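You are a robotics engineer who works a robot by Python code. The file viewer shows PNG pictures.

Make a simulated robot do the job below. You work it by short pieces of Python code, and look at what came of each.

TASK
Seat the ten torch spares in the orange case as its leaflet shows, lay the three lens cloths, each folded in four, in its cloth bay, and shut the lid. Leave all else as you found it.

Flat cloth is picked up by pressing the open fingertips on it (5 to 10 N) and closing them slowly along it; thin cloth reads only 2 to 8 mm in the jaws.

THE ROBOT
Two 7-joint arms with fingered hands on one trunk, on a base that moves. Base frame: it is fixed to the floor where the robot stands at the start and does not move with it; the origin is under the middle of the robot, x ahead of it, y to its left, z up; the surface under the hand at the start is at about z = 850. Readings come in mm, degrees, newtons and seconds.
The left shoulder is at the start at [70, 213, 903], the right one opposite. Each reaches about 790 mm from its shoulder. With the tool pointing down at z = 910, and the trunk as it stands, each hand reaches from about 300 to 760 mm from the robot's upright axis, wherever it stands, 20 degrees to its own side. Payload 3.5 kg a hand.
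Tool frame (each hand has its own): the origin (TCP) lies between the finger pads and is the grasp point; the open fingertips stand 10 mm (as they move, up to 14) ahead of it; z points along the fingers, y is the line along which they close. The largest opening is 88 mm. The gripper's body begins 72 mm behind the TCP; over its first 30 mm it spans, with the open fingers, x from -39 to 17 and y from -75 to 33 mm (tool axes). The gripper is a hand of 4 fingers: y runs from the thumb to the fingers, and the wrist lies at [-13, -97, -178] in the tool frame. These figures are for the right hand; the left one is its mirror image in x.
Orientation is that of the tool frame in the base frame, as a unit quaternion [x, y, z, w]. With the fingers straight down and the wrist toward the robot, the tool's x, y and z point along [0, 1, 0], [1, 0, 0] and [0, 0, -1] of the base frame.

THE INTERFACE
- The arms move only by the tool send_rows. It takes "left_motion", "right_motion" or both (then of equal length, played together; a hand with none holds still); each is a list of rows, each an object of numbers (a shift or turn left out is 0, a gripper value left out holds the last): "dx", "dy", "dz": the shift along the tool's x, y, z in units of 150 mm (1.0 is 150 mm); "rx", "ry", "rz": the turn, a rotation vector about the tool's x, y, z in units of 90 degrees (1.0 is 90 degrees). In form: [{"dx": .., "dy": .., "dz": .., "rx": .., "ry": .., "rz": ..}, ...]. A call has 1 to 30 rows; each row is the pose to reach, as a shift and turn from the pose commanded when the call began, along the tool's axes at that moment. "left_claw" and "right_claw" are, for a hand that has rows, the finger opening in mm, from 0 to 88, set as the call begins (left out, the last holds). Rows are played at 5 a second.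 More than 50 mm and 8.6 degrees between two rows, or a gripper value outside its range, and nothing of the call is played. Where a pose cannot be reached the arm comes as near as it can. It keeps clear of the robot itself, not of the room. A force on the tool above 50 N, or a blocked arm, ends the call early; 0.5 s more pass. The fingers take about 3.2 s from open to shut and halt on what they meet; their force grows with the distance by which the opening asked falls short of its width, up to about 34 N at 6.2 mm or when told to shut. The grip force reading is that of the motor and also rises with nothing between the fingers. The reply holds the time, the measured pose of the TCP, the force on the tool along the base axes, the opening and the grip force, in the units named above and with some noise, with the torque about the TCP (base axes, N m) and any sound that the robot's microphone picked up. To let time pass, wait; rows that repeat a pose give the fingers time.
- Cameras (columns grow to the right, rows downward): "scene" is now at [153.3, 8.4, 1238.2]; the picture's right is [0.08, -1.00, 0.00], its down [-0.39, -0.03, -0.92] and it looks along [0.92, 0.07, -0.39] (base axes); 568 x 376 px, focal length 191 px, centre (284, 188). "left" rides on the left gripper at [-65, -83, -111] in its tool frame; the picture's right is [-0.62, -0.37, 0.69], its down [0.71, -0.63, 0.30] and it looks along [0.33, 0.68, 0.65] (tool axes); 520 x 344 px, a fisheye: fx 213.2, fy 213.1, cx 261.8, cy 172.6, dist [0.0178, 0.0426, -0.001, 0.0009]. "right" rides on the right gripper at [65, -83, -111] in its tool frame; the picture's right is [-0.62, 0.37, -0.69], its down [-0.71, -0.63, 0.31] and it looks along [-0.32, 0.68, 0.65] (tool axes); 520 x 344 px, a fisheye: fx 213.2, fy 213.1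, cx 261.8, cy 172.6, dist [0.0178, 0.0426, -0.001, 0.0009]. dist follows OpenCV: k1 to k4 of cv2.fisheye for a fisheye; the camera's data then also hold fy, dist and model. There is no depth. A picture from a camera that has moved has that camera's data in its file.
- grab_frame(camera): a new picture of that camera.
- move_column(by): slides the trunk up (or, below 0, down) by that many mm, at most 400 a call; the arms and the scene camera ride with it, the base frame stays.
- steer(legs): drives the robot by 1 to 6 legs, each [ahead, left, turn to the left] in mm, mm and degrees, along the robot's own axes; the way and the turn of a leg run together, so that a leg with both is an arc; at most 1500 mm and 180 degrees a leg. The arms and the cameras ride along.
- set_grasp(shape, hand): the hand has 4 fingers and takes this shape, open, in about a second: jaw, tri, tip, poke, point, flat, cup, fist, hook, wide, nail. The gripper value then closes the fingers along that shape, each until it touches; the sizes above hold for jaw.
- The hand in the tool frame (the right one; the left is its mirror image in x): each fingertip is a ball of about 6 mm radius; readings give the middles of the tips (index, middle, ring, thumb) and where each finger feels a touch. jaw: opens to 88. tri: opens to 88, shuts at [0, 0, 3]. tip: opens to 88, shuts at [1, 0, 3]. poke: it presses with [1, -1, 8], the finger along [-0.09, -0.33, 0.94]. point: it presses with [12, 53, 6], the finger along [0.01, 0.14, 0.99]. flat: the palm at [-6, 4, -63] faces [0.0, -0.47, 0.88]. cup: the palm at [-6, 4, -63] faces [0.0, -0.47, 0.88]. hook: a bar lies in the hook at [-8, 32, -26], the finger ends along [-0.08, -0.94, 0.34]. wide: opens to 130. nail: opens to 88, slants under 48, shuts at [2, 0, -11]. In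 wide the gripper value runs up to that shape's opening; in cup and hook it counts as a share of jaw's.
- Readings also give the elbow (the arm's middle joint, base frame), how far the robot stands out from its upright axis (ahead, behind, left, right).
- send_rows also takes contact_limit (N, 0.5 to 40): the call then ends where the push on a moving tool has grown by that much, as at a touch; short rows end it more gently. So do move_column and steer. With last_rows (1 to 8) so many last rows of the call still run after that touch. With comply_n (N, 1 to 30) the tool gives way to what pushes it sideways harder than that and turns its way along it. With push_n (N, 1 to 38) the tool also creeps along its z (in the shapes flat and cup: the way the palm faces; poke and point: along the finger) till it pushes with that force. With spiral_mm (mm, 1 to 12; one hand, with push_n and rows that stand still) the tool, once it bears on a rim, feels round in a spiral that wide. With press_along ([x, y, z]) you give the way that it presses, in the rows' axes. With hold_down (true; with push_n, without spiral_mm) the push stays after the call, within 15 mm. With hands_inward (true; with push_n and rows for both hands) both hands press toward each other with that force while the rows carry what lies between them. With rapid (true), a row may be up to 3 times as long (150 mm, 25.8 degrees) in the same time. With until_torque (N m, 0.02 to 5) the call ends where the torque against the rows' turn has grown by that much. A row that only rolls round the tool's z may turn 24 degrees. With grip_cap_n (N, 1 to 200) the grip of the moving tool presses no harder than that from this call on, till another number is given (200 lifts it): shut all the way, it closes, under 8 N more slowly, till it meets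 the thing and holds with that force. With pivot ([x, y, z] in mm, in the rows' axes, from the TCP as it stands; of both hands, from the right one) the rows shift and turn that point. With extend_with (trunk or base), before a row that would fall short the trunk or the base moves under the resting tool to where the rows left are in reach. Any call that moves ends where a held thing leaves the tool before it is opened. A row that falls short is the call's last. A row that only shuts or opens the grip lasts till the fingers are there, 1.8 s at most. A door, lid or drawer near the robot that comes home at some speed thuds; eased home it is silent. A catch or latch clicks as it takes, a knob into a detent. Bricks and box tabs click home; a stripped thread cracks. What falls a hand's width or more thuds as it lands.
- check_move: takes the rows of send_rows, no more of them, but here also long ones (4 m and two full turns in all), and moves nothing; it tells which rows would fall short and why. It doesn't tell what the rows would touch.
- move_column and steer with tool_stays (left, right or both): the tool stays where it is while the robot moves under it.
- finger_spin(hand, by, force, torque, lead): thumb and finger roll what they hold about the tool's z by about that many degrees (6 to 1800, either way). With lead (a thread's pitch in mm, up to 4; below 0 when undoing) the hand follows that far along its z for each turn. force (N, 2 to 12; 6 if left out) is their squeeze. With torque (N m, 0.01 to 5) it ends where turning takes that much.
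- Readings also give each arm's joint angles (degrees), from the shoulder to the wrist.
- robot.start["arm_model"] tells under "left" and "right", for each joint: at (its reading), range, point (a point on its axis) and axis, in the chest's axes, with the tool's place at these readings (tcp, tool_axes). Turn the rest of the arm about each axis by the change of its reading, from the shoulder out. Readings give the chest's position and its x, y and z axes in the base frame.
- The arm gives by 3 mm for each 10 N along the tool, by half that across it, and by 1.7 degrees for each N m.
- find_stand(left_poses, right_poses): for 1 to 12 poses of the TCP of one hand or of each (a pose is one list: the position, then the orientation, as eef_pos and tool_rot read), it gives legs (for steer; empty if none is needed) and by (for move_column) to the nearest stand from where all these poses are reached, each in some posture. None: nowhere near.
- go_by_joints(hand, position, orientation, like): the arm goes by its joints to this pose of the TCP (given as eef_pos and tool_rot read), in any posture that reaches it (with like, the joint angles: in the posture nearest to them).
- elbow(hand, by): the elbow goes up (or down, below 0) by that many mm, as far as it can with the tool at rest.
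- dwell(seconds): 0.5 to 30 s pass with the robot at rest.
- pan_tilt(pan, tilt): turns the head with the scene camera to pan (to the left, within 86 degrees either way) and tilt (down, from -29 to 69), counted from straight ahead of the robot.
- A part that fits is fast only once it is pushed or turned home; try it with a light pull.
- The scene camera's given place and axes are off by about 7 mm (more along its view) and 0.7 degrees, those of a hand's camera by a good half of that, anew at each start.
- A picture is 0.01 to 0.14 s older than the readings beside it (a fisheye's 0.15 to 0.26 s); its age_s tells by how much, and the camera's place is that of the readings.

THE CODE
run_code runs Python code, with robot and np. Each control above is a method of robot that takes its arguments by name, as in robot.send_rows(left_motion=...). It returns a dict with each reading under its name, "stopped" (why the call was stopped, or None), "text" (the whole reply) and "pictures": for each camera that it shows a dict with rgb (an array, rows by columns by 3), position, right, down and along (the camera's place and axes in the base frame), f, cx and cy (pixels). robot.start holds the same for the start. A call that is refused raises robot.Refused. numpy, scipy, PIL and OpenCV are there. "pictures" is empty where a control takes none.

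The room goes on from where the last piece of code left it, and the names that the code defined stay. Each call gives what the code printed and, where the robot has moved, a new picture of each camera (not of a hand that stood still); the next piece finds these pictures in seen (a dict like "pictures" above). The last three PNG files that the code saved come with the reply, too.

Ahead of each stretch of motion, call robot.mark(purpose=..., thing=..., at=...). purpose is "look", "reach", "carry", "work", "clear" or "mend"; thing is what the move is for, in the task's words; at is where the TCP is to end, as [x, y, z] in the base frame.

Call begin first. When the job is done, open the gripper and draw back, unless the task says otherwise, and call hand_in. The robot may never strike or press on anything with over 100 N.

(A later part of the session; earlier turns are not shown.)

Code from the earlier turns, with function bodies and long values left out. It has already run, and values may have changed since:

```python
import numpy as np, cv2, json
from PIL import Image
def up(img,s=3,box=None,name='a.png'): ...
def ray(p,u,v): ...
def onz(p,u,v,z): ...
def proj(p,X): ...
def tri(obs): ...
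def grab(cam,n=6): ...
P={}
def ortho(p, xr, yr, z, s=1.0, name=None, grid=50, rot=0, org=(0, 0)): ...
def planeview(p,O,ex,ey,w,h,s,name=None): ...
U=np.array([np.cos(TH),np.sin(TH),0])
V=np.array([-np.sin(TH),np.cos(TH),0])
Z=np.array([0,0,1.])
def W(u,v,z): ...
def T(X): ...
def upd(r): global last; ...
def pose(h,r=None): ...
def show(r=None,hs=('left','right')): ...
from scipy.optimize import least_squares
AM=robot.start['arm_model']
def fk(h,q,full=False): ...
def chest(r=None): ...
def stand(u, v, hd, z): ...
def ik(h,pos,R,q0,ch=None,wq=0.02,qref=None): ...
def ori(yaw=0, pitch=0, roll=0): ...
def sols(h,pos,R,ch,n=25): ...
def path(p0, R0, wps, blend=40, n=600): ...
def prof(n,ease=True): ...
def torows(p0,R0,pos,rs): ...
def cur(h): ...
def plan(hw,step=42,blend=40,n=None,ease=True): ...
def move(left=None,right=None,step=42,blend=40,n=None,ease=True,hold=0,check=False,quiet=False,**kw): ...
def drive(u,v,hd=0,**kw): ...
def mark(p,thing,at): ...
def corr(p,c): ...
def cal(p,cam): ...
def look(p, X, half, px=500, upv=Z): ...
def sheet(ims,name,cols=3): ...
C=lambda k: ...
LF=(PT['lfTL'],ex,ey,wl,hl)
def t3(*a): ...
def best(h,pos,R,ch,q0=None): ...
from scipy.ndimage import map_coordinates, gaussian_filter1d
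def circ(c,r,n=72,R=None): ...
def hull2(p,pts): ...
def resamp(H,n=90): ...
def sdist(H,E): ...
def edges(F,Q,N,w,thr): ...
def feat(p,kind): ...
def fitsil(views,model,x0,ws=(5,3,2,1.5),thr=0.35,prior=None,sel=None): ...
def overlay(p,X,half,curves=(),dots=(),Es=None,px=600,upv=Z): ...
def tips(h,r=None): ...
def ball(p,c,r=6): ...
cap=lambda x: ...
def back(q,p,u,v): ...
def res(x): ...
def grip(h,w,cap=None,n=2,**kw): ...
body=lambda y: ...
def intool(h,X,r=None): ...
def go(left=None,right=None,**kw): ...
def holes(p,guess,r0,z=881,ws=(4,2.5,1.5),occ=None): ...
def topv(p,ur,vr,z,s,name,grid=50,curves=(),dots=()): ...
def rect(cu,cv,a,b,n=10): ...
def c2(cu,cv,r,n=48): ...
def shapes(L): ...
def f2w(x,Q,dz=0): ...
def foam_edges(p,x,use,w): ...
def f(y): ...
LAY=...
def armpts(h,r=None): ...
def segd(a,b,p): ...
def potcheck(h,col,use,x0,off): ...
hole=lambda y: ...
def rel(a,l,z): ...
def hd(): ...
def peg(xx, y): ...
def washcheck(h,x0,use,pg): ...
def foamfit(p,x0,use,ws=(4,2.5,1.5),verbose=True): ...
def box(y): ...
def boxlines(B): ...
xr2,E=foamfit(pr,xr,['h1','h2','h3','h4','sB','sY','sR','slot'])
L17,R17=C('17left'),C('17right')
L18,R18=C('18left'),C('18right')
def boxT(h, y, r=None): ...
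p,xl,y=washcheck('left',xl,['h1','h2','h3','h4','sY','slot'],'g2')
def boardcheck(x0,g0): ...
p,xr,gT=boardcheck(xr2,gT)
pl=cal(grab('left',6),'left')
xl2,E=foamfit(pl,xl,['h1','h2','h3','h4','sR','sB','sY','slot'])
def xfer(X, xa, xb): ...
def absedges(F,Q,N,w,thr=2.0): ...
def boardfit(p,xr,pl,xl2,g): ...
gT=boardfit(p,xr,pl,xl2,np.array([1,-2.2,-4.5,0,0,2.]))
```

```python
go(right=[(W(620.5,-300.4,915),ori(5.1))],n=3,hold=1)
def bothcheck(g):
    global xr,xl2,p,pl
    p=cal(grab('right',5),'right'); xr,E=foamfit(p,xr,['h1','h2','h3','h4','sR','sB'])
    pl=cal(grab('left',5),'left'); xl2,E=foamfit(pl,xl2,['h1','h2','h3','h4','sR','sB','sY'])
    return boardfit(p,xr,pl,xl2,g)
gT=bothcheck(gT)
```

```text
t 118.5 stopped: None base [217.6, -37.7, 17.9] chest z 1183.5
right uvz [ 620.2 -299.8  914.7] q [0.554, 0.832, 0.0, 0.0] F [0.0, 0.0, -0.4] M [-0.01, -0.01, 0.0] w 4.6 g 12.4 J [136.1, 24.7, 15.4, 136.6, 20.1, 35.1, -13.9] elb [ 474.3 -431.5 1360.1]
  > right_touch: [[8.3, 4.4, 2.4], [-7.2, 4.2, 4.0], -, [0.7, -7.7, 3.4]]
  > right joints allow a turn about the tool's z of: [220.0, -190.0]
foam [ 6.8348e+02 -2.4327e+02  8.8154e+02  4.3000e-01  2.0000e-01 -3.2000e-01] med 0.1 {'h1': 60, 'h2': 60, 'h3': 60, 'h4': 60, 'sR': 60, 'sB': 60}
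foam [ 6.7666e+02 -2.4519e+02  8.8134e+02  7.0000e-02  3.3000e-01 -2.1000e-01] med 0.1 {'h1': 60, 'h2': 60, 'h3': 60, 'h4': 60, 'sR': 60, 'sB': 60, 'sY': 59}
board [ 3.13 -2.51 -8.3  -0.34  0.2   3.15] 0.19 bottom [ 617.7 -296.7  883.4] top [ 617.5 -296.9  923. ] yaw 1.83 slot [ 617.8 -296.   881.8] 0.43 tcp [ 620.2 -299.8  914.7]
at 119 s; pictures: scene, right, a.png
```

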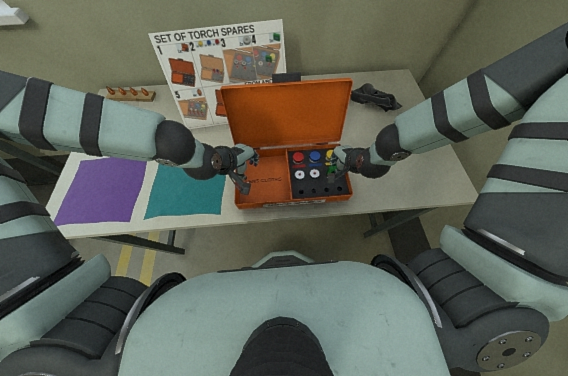

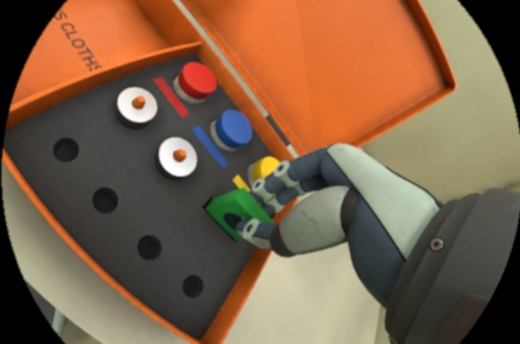

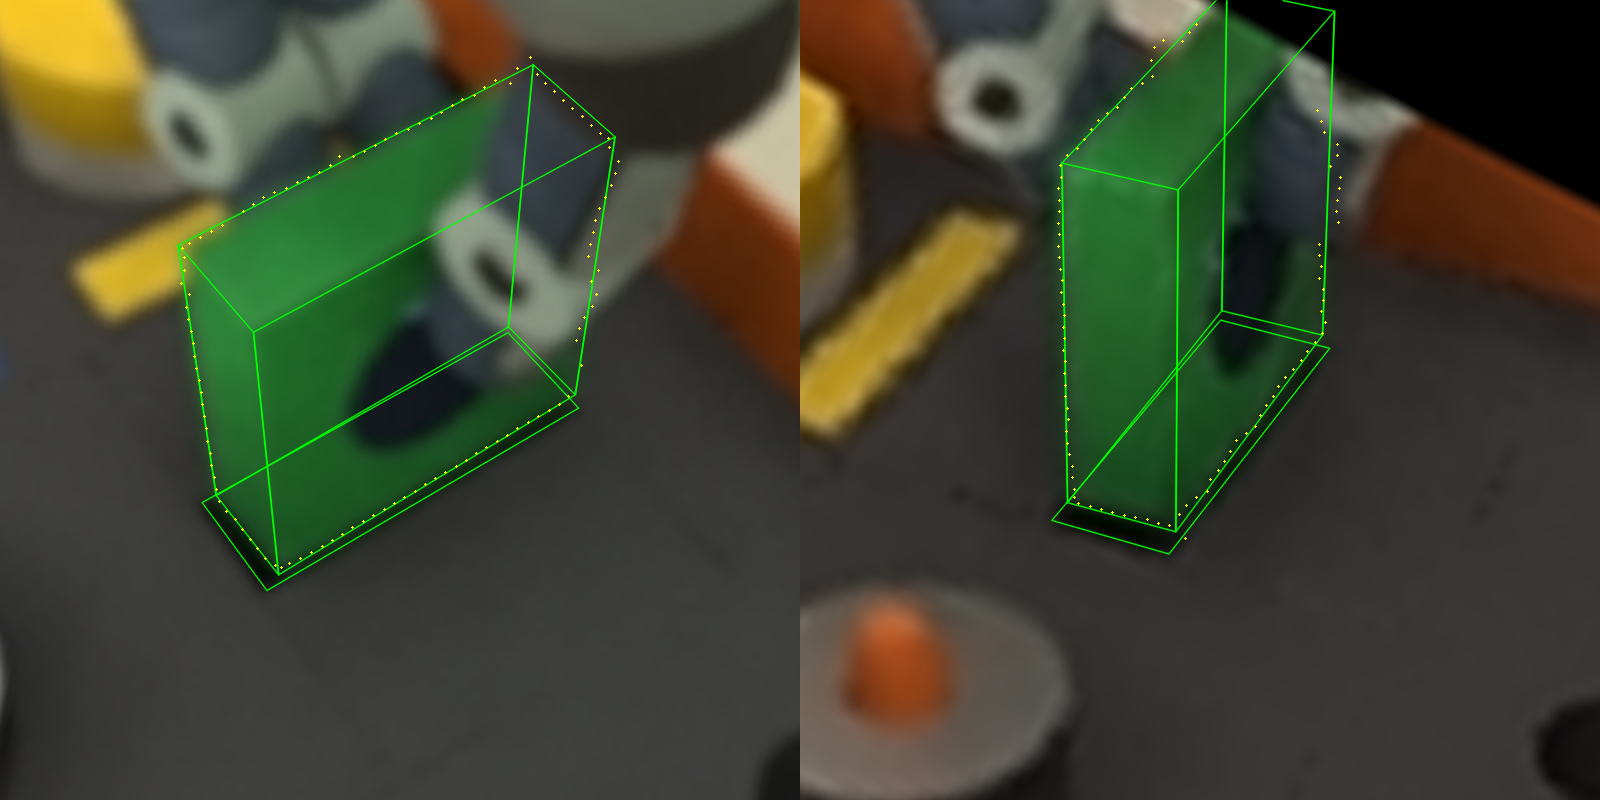

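```python
go(right=[(W(620.2,-299.2,914.5),ori(3.9)),(W(620.2,-299.2,897),ori(3.9))],step=3,blend=1,ease=False,contact_limit=6)
gT=bothcheck(gT)
```

```text
t 120.8 stopped: stopped in row 8 (right hand): the force on the tool changed by as much as was asked; the commanded pose now lies on the row's line, as far along as the tool got base [217.6, -37.7, 17.9] chest z 1183.2
right uvz [ 620.4 -299.   902.5] q [0.561, 0.828, -0.001, 0.0] F [0.0, -0.1, 1.4] M [0.0, 0.02, -0.01] w 5.0 g 12.1 J [133.2, 23.6, 15.6, 135.7, 20.0, 37.1, -12.3] elb [ 484.7 -425.3 1350. ]
  > right_touch: [[8.0, 4.5, 3.3], [-8.1, 3.5, 3.5], -, [-0.5, -8.6, 2.9]]
  > right joints allow a turn about the tool's z of: [220.0, -190.0]
  > stopped in row 8 (right hand): the force on the tool changed by as much as was asked; the commanded pose now lies on the row's line, as far along as the tool got
foam [ 6.8305e+02 -2.4420e+02  8.8228e+02  4.4000e-01  2.6000e-01 -3.4000e-01] med 0.11 {'h1': 60, 'h2': 60, 'h3': 60, 'h4': 60, 'sR': 60, 'sB': 60}
foam [ 6.7654e+02 -2.4496e+02  8.8196e+02  7.0000e-02  3.0000e-01 -2.5000e-01] med 0.1 {'h1': 60, 'h2': 60, 'h3': 60, 'h4': 60, 'sR': 60, 'sB': 60, 'sY': 49}
board [ 2.79 -1.76 -8.    4.62  0.62  2.47] 0.21 bottom [ 615.2 -296.1  871. ] top [ 618.4 -296.3  910.5] yaw 1.57 slot [ 617.4 -297.   882.6] 0.44 tcp [ 620.4 -299.   902.5]
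at 121 s; pictures: scene, right, a.png
```

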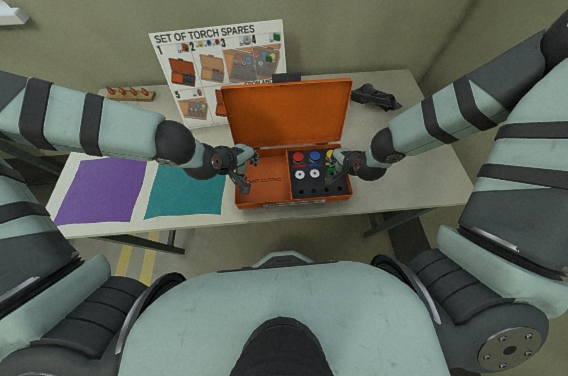

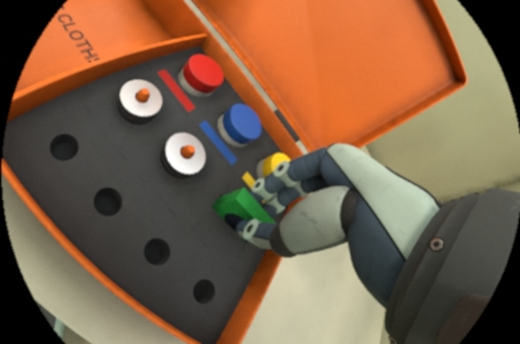

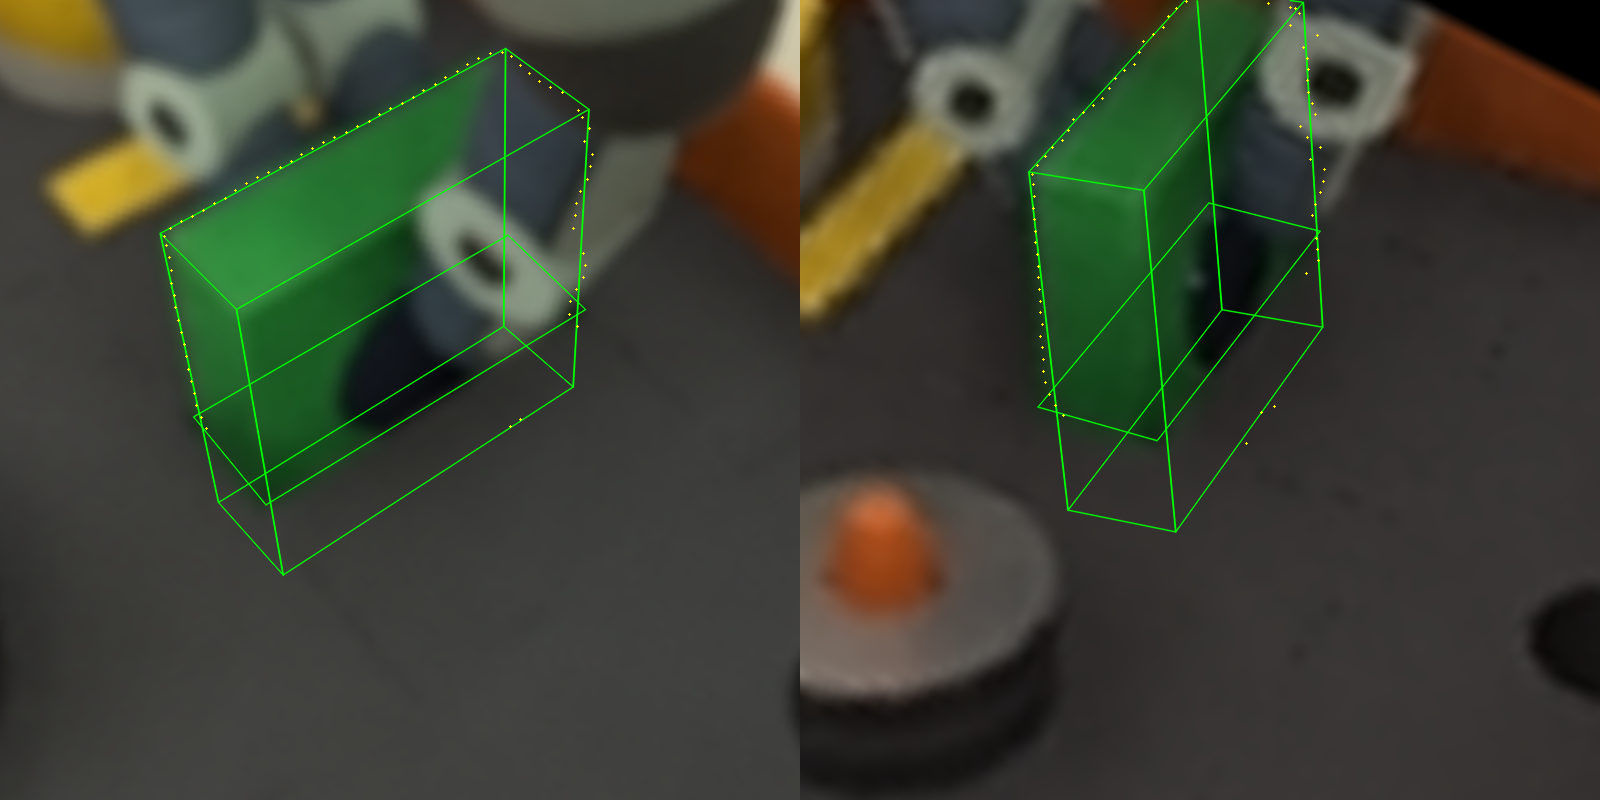

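```python
mark('work','green lens board',W(619.7,-299,901))
r=upd(robot.send_rows(right_motion=[{'dy':-0.6/150}]*3,push_n=8)); show(r,('right',))
mark('clear','green lens board',W(625,-290,965))
r=upd(robot.send_rows(right_motion=[{'dz':-2.5/150,'dy':-1.5/150},{'dz':-3.5/150,'dy':-2/150},{'dz':-4/150,'dy':-2/150}],right_claw=26))
go(right=[(W(618,-299,935),ori(4)),(W(615,-275,965),ori(25))],blend=15,step=30)
p=cal(grab('right',5),'right'); xr,E=foamfit(p,xr,['h1','h2','h3','h4','sR','sB'])
pl=cal(grab('left',5),'left'); xl2,E=foamfit(pl,xl2,['h1','h2','h3','h4','sR','sB'])
def seatedbox(xx): c=T(f2w(xx,[LAY['lu'],LAY['lv']])[0]); return box([c[0],c[1],c[2]-12,xx[3],39.6,12,39.6])
sheet([overlay(p,seatedbox(xr).mean(0),40,boxlines(seatedbox(xr)),px=700),overlay(pl,seatedbox(xl2).mean(0),40,boxlines(seatedbox(xl2)),px=700)],'a.png',2)
bpx17=[(274,99.5),(305.5,73),(338,45),(372.5,17.5)]; bpx18=[(240,79),(273,47),(310,13)]
for a,b in zip(bpx17,bpx18): X,e=tri([(L17,*a),(L18,*b)]); print(T(X),e)
sheet([look(L18,W(1092,585,880),30,600),look(L18,W(1085,535,880),30,600),look(L17,W(1078,485,880),30,600)],'b.png',3)
```

```text
t 121.5 stopped: None base [217.6, -37.7, 17.9] chest z 1183.4
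right uvz [ 620.1 -298.8  902. ] q [0.561, 0.828, 0.001, 0.0] F [0.8, -0.4, 6.3] M [0.0, 0.01, 0.0] w 5.0 g 12.3 J [132.9, 23.6, 15.6, 135.7, 20.0, 37.5, -12.4] elb [ 485.6 -425.8 1349. ]
  > right_touch: [[7.8, 4.0, 3.5], [-8.0, 4.6, 3.7], -, [-0.8, -7.3, 3.2]]
  > right joints allow a turn about the tool's z of: [0.0, -190.0]
t 124.6 stopped: None base [217.6, -37.7, 17.9] chest z 1183.3
right uvz [ 615.3 -275.2  965.3] q [0.401, 0.916, 0.001, 0.002] F [0.2, -0.3, -0.1] M [0.03, 0.01, 0.0] w 28.1 g 0.0 J [147.3, 32.2, 15.0, 137.7, 13.3, 19.9, -38.4] elb [ 426.5 -465.6 1382. ]
  > right joints allow a turn about the tool's z of: [230.0, -170.0]
foam [ 6.8328e+02 -2.4437e+02  8.8202e+02  3.6000e-01  9.0000e-02 -4.6000e-01] med 0.06 {'h1': 60, 'h2': 60, 'h3': 60, 'h4': 60, 'sR': 60, 'sB': 60}
foam [ 6.7691e+02 -2.4458e+02  8.8144e+02  5.0000e-02  2.1000e-01 -2.4000e-01] med 0.1 {'h1': 60, 'h2': 60, 'h3': 60, 'h4': 60, 'sR': 60, 'sB': 60}
[1103.8  577.5  875.8] [0.4, 0.4]
[1095.1  525.7  876. ] [0.6, 0.6]
[1091.7  472.9  874.6] [0.0, 0.0]
at 125 s; pictures: scene, right, a.png, b.png
```

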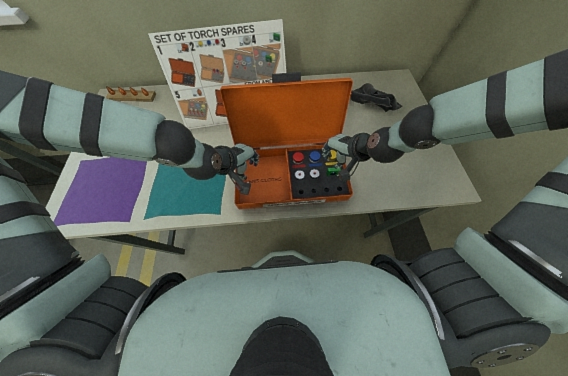

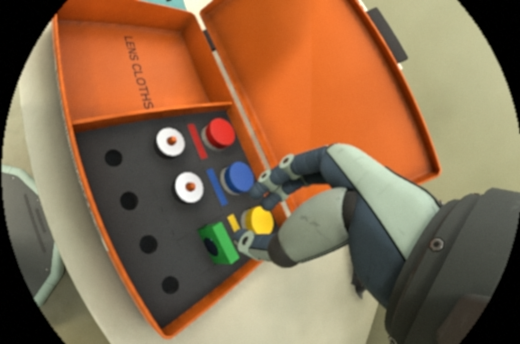

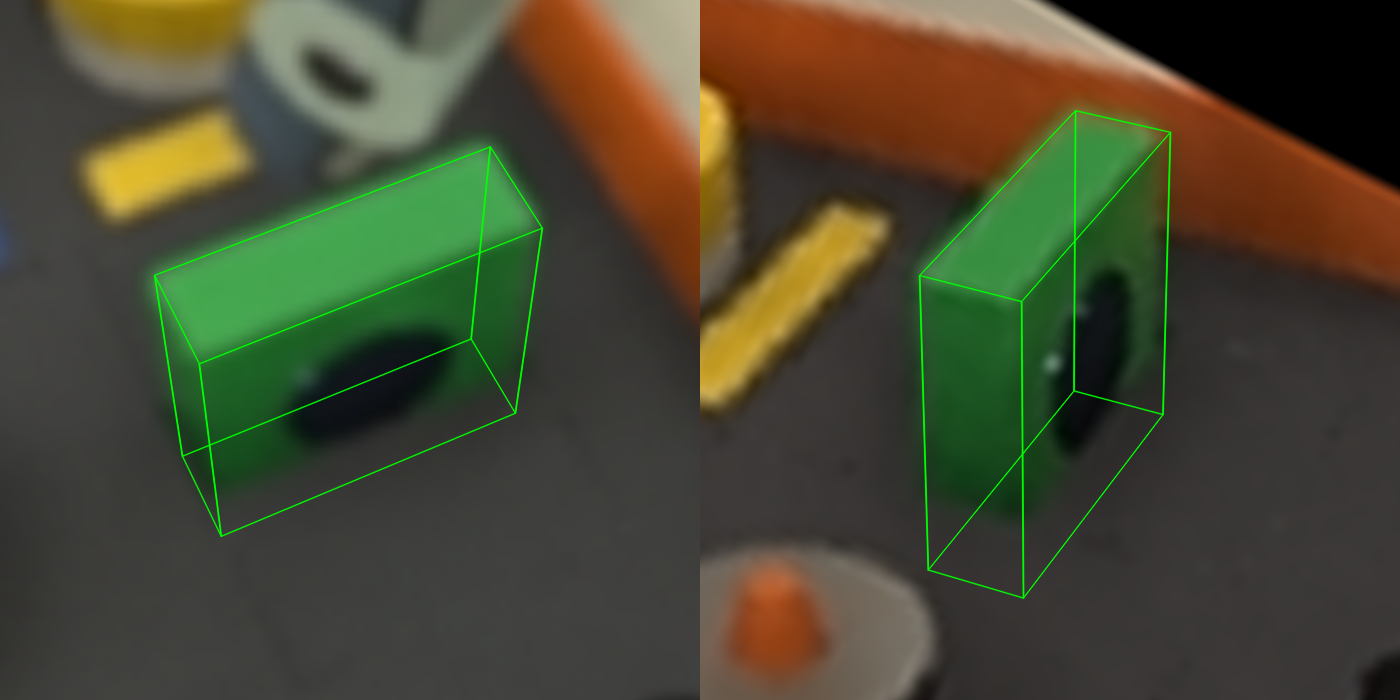

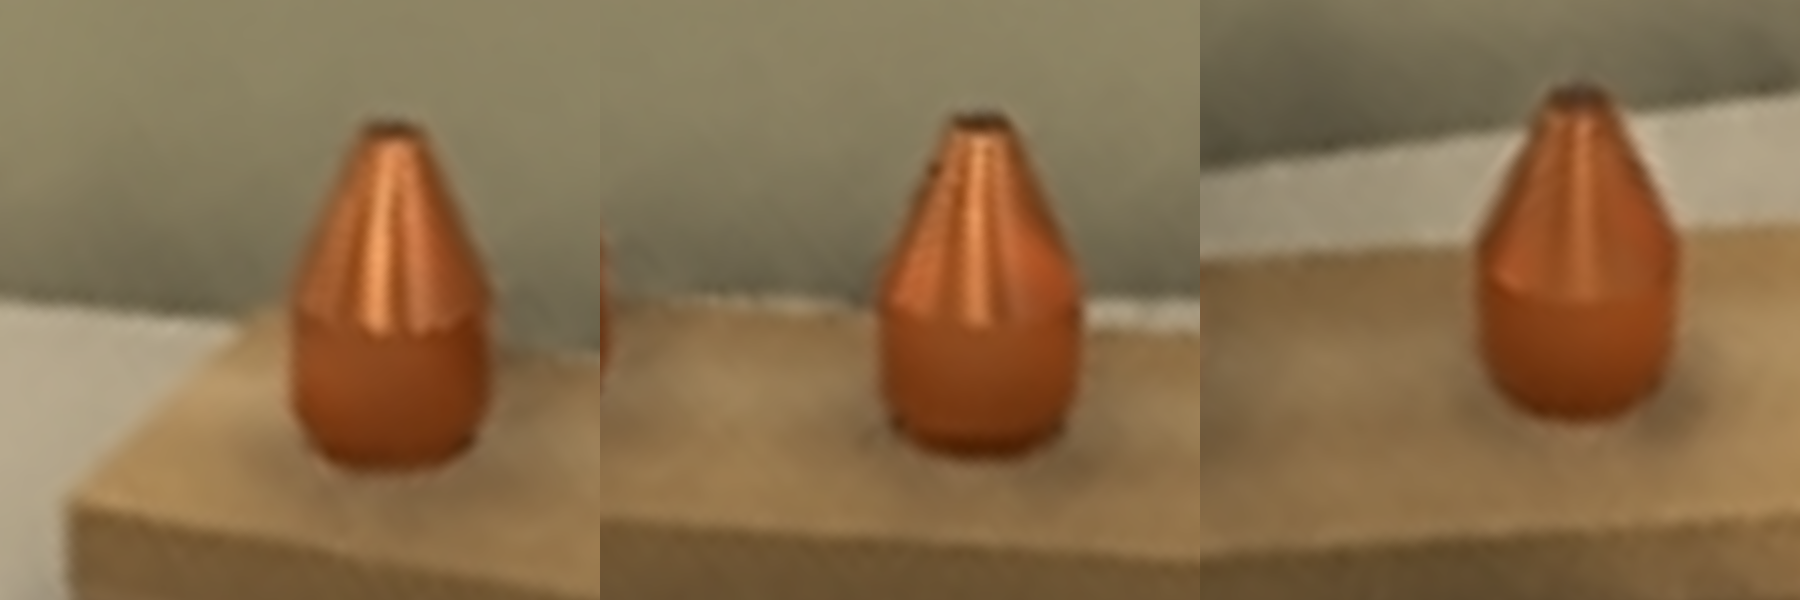

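```python
def best2(h,pos,R,ch,n=8):
    rg=np.array(AM[h]['range']); o=[]
    for q0 in ([110,15,-20,80,-15,5,20],[115,-10,55,100,35,20,-10],[100,10,30,50,20,-10,-20],[90,-15,70,80,45,15,-30]):
        q0=np.array(q0,float)
        if h=='right': q0=q0*[1,1,1,1,1,1,1]
        q,e,el=ik(h,pos,R,q0,ch,wq=0.004); o.append((e>0.5,-np.min(np.minimum(q-rg[:,0],rg[:,1]-q)),e,q,el))
    o.sort(key=lambda t:t[:3]); return o[0][3].tolist(),o[0][2],o[0][4].tolist()
for zt in (1183,1130):
  for st_ in ((305,340,-22),(300,320,-25)):
    ch=stand(*st_,zt); print(zt,st_)
    for p_,yaw in ((W(1104,578,875),5),(W(1084,424,875),-10)): print('   ',best2('left',p_,ori(yaw),ch))
for st_ in ((270,0,-22),(270,60,-22),(270,120,-22),(270,180,-22)):
    ch=stand(*st_,1183); print(st_)
    for p_,yaw in ((W(553,-181,895),-45),(W(553,-309,895),-45),(W(553,-309,895),-65)): print('   ',best2('left',p_,ori(yaw),ch))
print('wall',T(onz(C('14left'),905/3,640/3,0)),T(onz(C('14left'),1185/3,465/3,0)))
```

```text
1183 (305, 340, -22)
    ([94.0, 26.0, -18.0, 34.0, -14.0, -21.0, 15.0], 0.0, [742.0, 540.7, 1173.8])
    ([99.0, 24.0, 23.0, 46.0, 16.0, -14.0, -27.0], 0.0, [743.2, 510.0, 1199.1])
1183 (300, 320, -25)
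    ([94.0, 32.0, -18.0, 33.0, -16.0, -21.0, 13.0], 0.0, [743.6, 529.7, 1172.0])
    ([101.0, 31.0, 21.0, 50.0, 15.0, -13.0, -28.0], 0.0, [745.9, 502.8, 1206.9])
1130 (305, 340, -22)
    ([104.0, 24.0, -23.0, 42.0, -16.0, -22.0, 15.0], 0.0, [740.3, 535.7, 1167.3])
    ([105.0, 27.0, 30.0, 50.0, 26.0, -14.0, -34.0], 0.0, [739.4, 524.4, 1178.7])
1130 (300, 320, -25)
    ([104.0, 31.0, -24.0, 41.0, -17.0, -22.0, 13.0], 0.0, [742.5, 524.6, 1166.0])
    ([110.0, 31.0, 20.0, 55.0, 18.0, -15.0, -29.0], 0.0, [739.8, 510.1, 1191.9])
(270, 0, -22)
    ([108.0, -11.0, 66.0, 126.0, 72.0, 35.0, 25.0], 0.0, [634.3, -8.0, 1263.1])
    ([100.0, -22.0, 72.0, 92.0, 69.0, 28.0, 1.0], 0.0, [604.3, -51.1, 1220.7])
    ([100.0, -13.0, 71.0, 97.0, 52.0, 27.0, -26.0], 0.0, [637.4, -17.2, 1222.6])
(270, 60, -22)
    ([104.0, -15.0, 70.0, 111.0, 71.0, 32.0, 14.0], 0.0, [626.6, 35.2, 1241.5])
    ([67.0, -23.0, 105.0, 69.0, 78.0, 61.0, -40.0], 9.2, [584.8, 9.7, 1089.1])
    ([98.0, -22.0, 70.0, 79.0, 50.0, 20.0, -32.0], 0.0, [604.4, 7.7, 1212.3])
(270, 120, -22)
    ([100.0, -21.0, 72.0, 94.0, 69.0, 29.0, 2.0], 0.0, [607.7, 72.3, 1223.0])
    ([44.0, -23.0, 114.0, 72.0, 19.0, 80.0, -111.0], 34.2, [536.8, 90.8, 1004.3])
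    ([66.0, -23.0, 106.0, 61.0, 55.0, 49.0, -81.0], 19.1, [583.2, 70.6, 1084.2])
(270, 180, -22)
    ([70.0, -23.0, 102.0, 71.0, 80.0, 57.0, -34.0], 5.2, [588.1, 128.0, 1099.9])
    ([51.0, -23.0, 111.0, 66.0, 26.0, 69.0, -98.0], 79.2, [553.6, 143.3, 1026.8])
    ([63.0, -23.0, 106.0, 59.0, 43.0, 46.0, -91.0], 63.6, [578.9, 132.3, 1073.7])
wall [1186.6 1421.2    0. ] [1188.   636.6    0. ]
at 125 s; pictures: none, as the robot has not moved
```

```python
mark('reach','nozzle torch spare',W(1084,424,876))
go(right=[(rel(400,-330,965),ori(30))],left=[(rel(410,90,965),ori(-10))],left_claw=38,quiet=True)
drive(300,325,-22); show()
p=cal(grab('scene',5),'scene'); P['20scene']=p['raw']
topv(p,(950,1200),(350,650),876,4,'a.png',grid=25)
up(p['rgb'],3,None,'s.png')
```

```text
stand [303.1 329.4] -22.3 stopped None
t 130.1 stopped: None base [188.6, 406.0, -4.6] chest z 1183.4
left uvz [716.5 258.  964.6] q [0.793, 0.61, 0.0, 0.003] F [-0.3, -0.4, -0.5] M [0.02, -0.06, 0.02] w 39.4 g 0.0 J [133.9, 17.3, 46.1, 138.0, 47.7, 26.5, 9.1] elb [ 677.4  477.8 1369.1]
right uvz [ 547.8 -126.7  965. ] q [0.537, 0.843, -0.001, -0.001] F [-0.1, 0.0, -0.2] M [0.01, -0.03, -0.01] w 28.1 g 0.1 J [169.5, 48.3, -22.9, 128.7, 2.1, -4.3, -73.8] elb [ 254.8 -128.7 1363.8]
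at 130 s; pictures: scene, right, left, a.png, s.png
```

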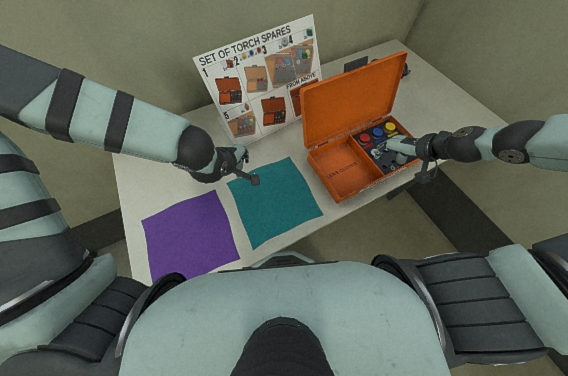

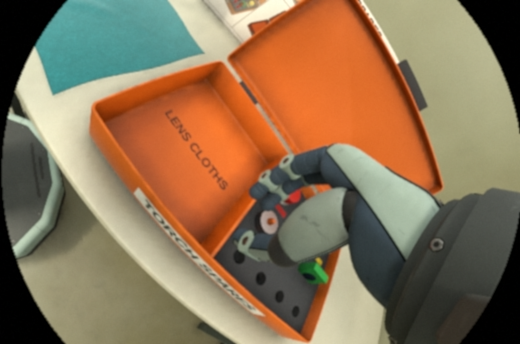

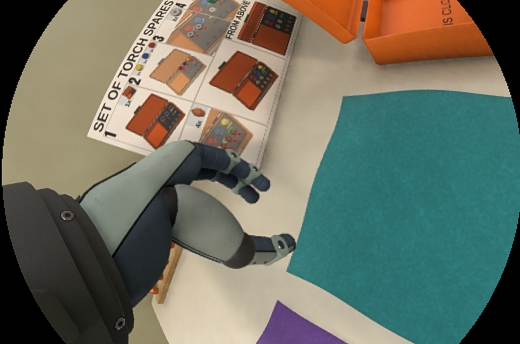

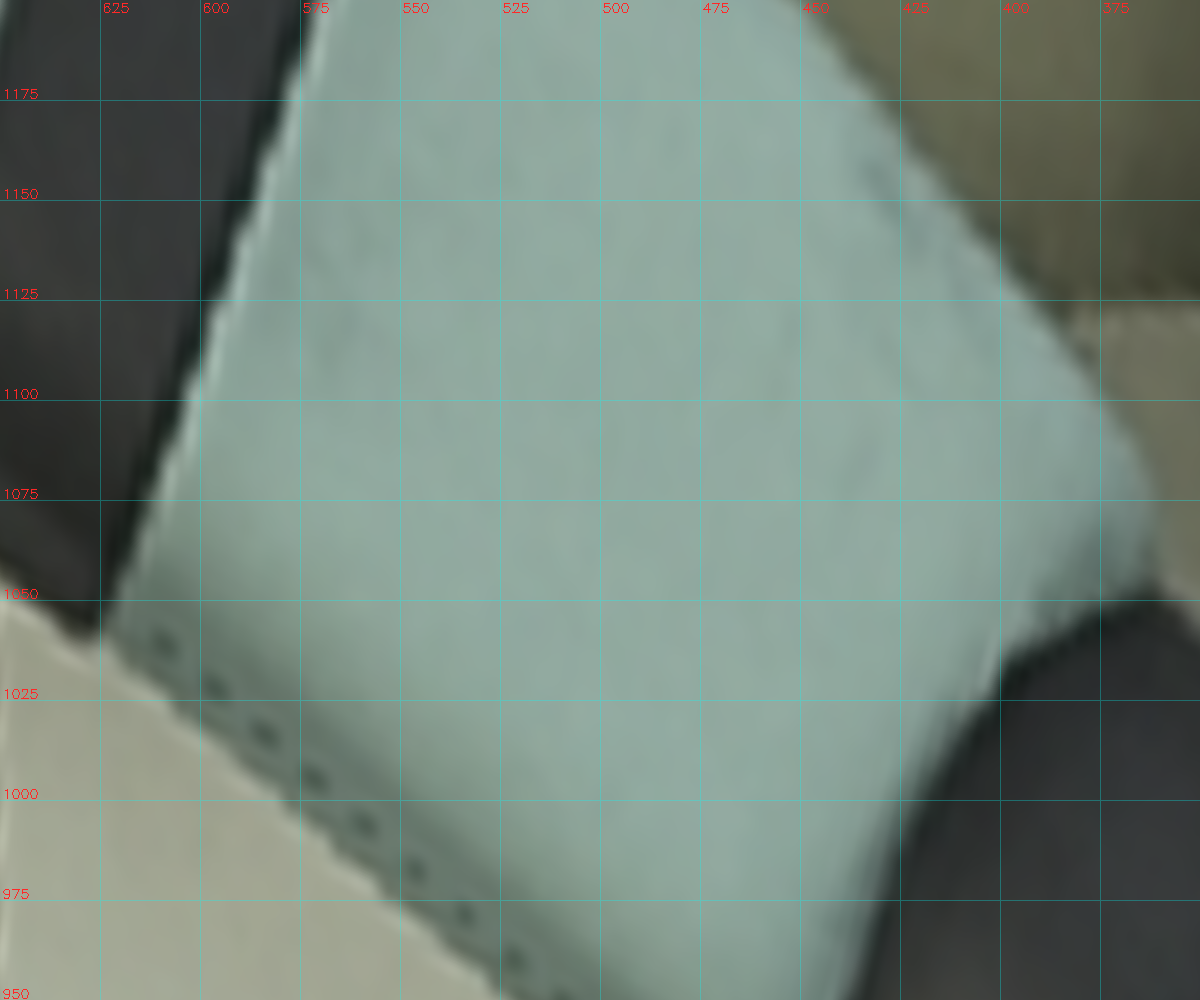

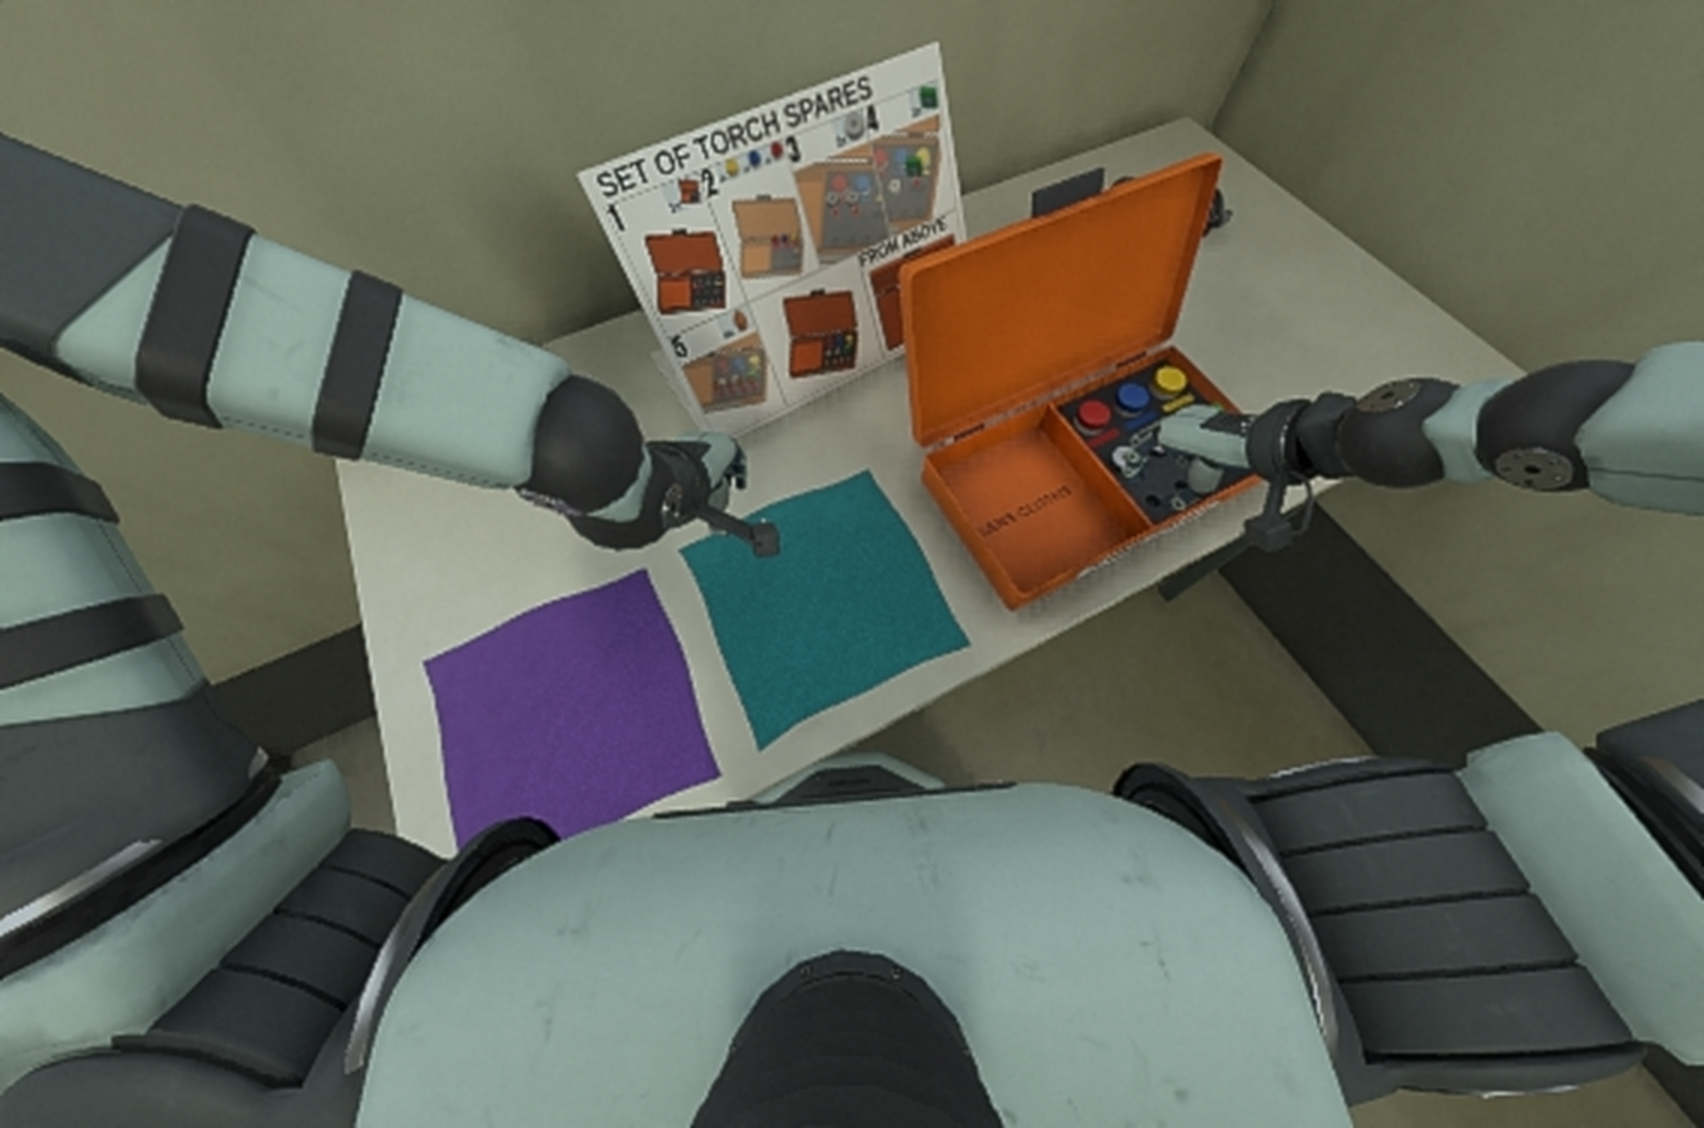

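```python
P['20left']=grab('left',5)
a=planeview(C('20left'),LF[0]+0*LF[1]+150*LF[2],LF[1],LF[2],420,155,3.8,'c.png')
go(left=[(W(880,370,960),ori(-18)),(W(1040,420,945),ori(-10)),(W(1078,424,922),ori(-10))])
P['21left']=grab('left',5); L21=C('21left')
def noz(c,y=(10.5,12,3,31)):  # c: u,v,z of cylinder's lower edge
    return np.vstack([circ(W(*c),y[0],48),circ(W(c[0],c[1],c[2]+y[1]),y[0],48),circ(W(c[0],c[1],c[2]+y[3]),y[2],48)])
up(P['21left']['rgb'],3,None,'l.png')
Image.fromarray(overlay(L21,W(1084,424,878),40,np.split(noz([1084,424,866]),3),px=800)).save('a.png')
```

```text
t 133.6 stopped: None base [188.6, 406.1, -4.6] chest z 1183.3
left uvz [1078.4  422.3  922.7] q [0.659, 0.752, -0.003, -0.001] F [-0.3, 0.0, -0.2] M [-0.01, -0.05, -0.01] w 39.4 g 0.1 J [107.5, 30.3, 29.6, 55.2, 25.2, -11.7, -34.8] elb [ 737.4  528.  1237.8]
  > left joints allow a turn about the tool's z of: [40.0, -40.0]
at 134 s; pictures: scene, left, c.png, l.png, a.png
```

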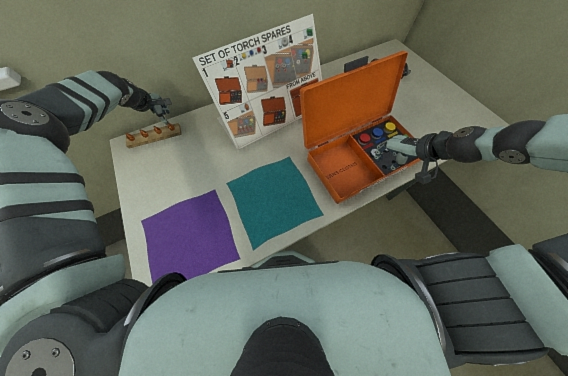

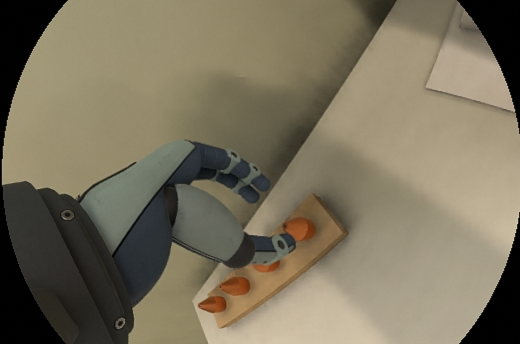

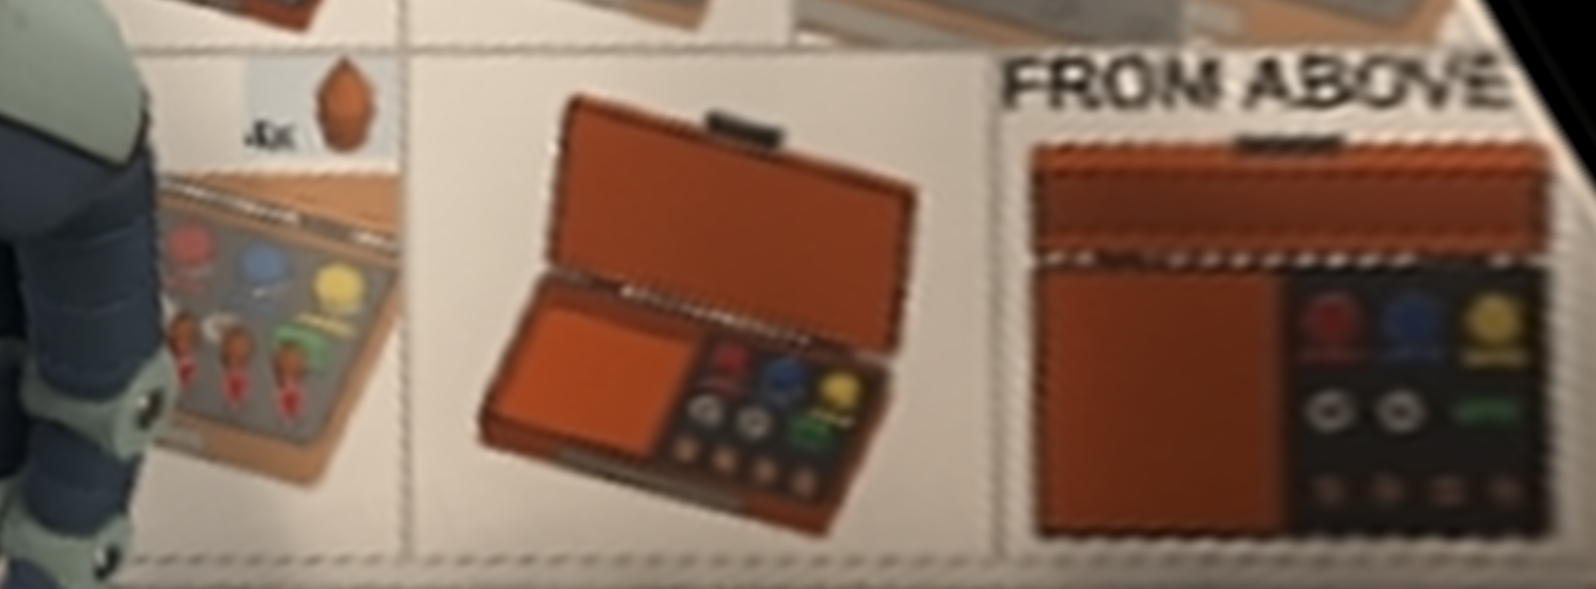

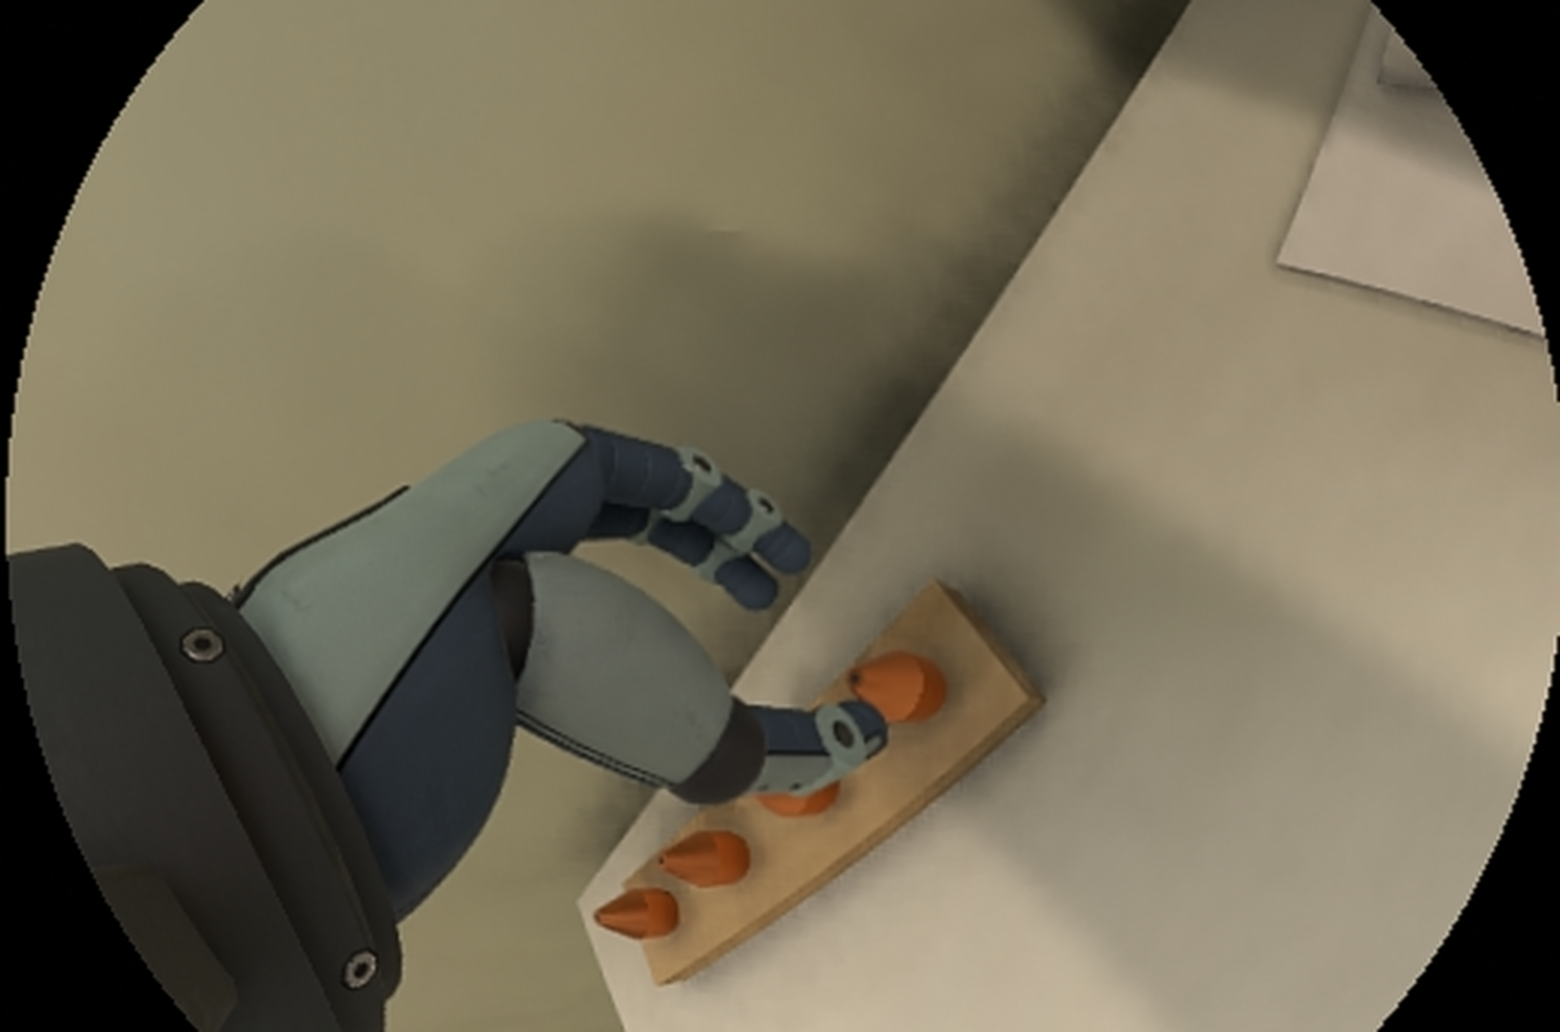

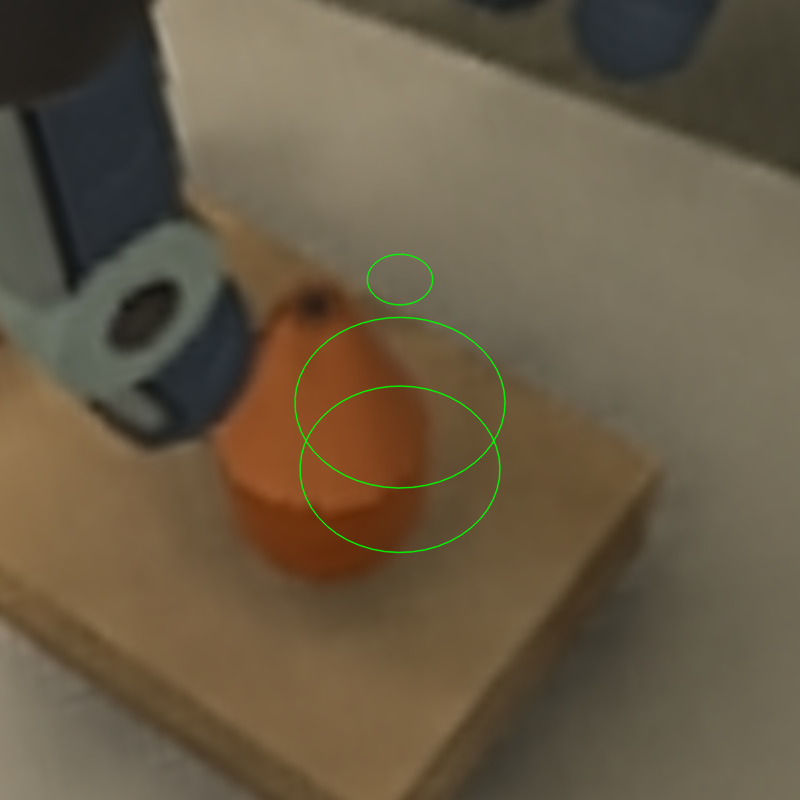

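```python
def notG(p): I=p['rgb'].astype(float); return -(I[...,1]+I[...,2])/2+0.35*I[...,0]
NZ={}
for i,c0 in enumerate(([1103.8,577.5],[1095,526])):
    y,e,Es=fitsil([(L17,notG(L17)),(L18,notG(L18))],lambda y:noz(y[:3],y[3:]),[*c0,864,10.5,12,3,31],ws=(3,2,1.5),thr=0.2);print(i,y.round(1),e)
NS=(10.3,11.5,2.9,31.5)
ims=[]
for i,px in enumerate(((645/3,914/3),(713/3,859/3),None,(903/3,686/3))):
    if px is None: continue
    c0=T(onz(L21,*px,876))
    y,e,Es=fitsil([(L21,notG(L21))],lambda y:noz(y[:3],NS),[c0[0],c0[1],864],ws=(3,2,1.5),thr=0.2,prior=lambda y:[(y[2]-864)*.2]);print(i,y.round(1),e); NZ[i]=y
    ims.append(overlay(L21,W(y[0],y[1],878),28,np.split(noz(y,NS),3),Es=Es[0],px=500))
sheet(ims,'a.png',3)
```

```text
0 [1105.1  577.7  860.3   10.1   16.4    3.    33.6] 0.26
1 [1097.5  526.2  860.9   10.4   15.6    2.9   33.3] 0.3
0 [1095.1  574.4  869.7] 0.25
1 [1088.   525.   870.9] 0.26
3 [1075.8  428.3  869.1] 0.19
at 134 s; pictures: a.png
```

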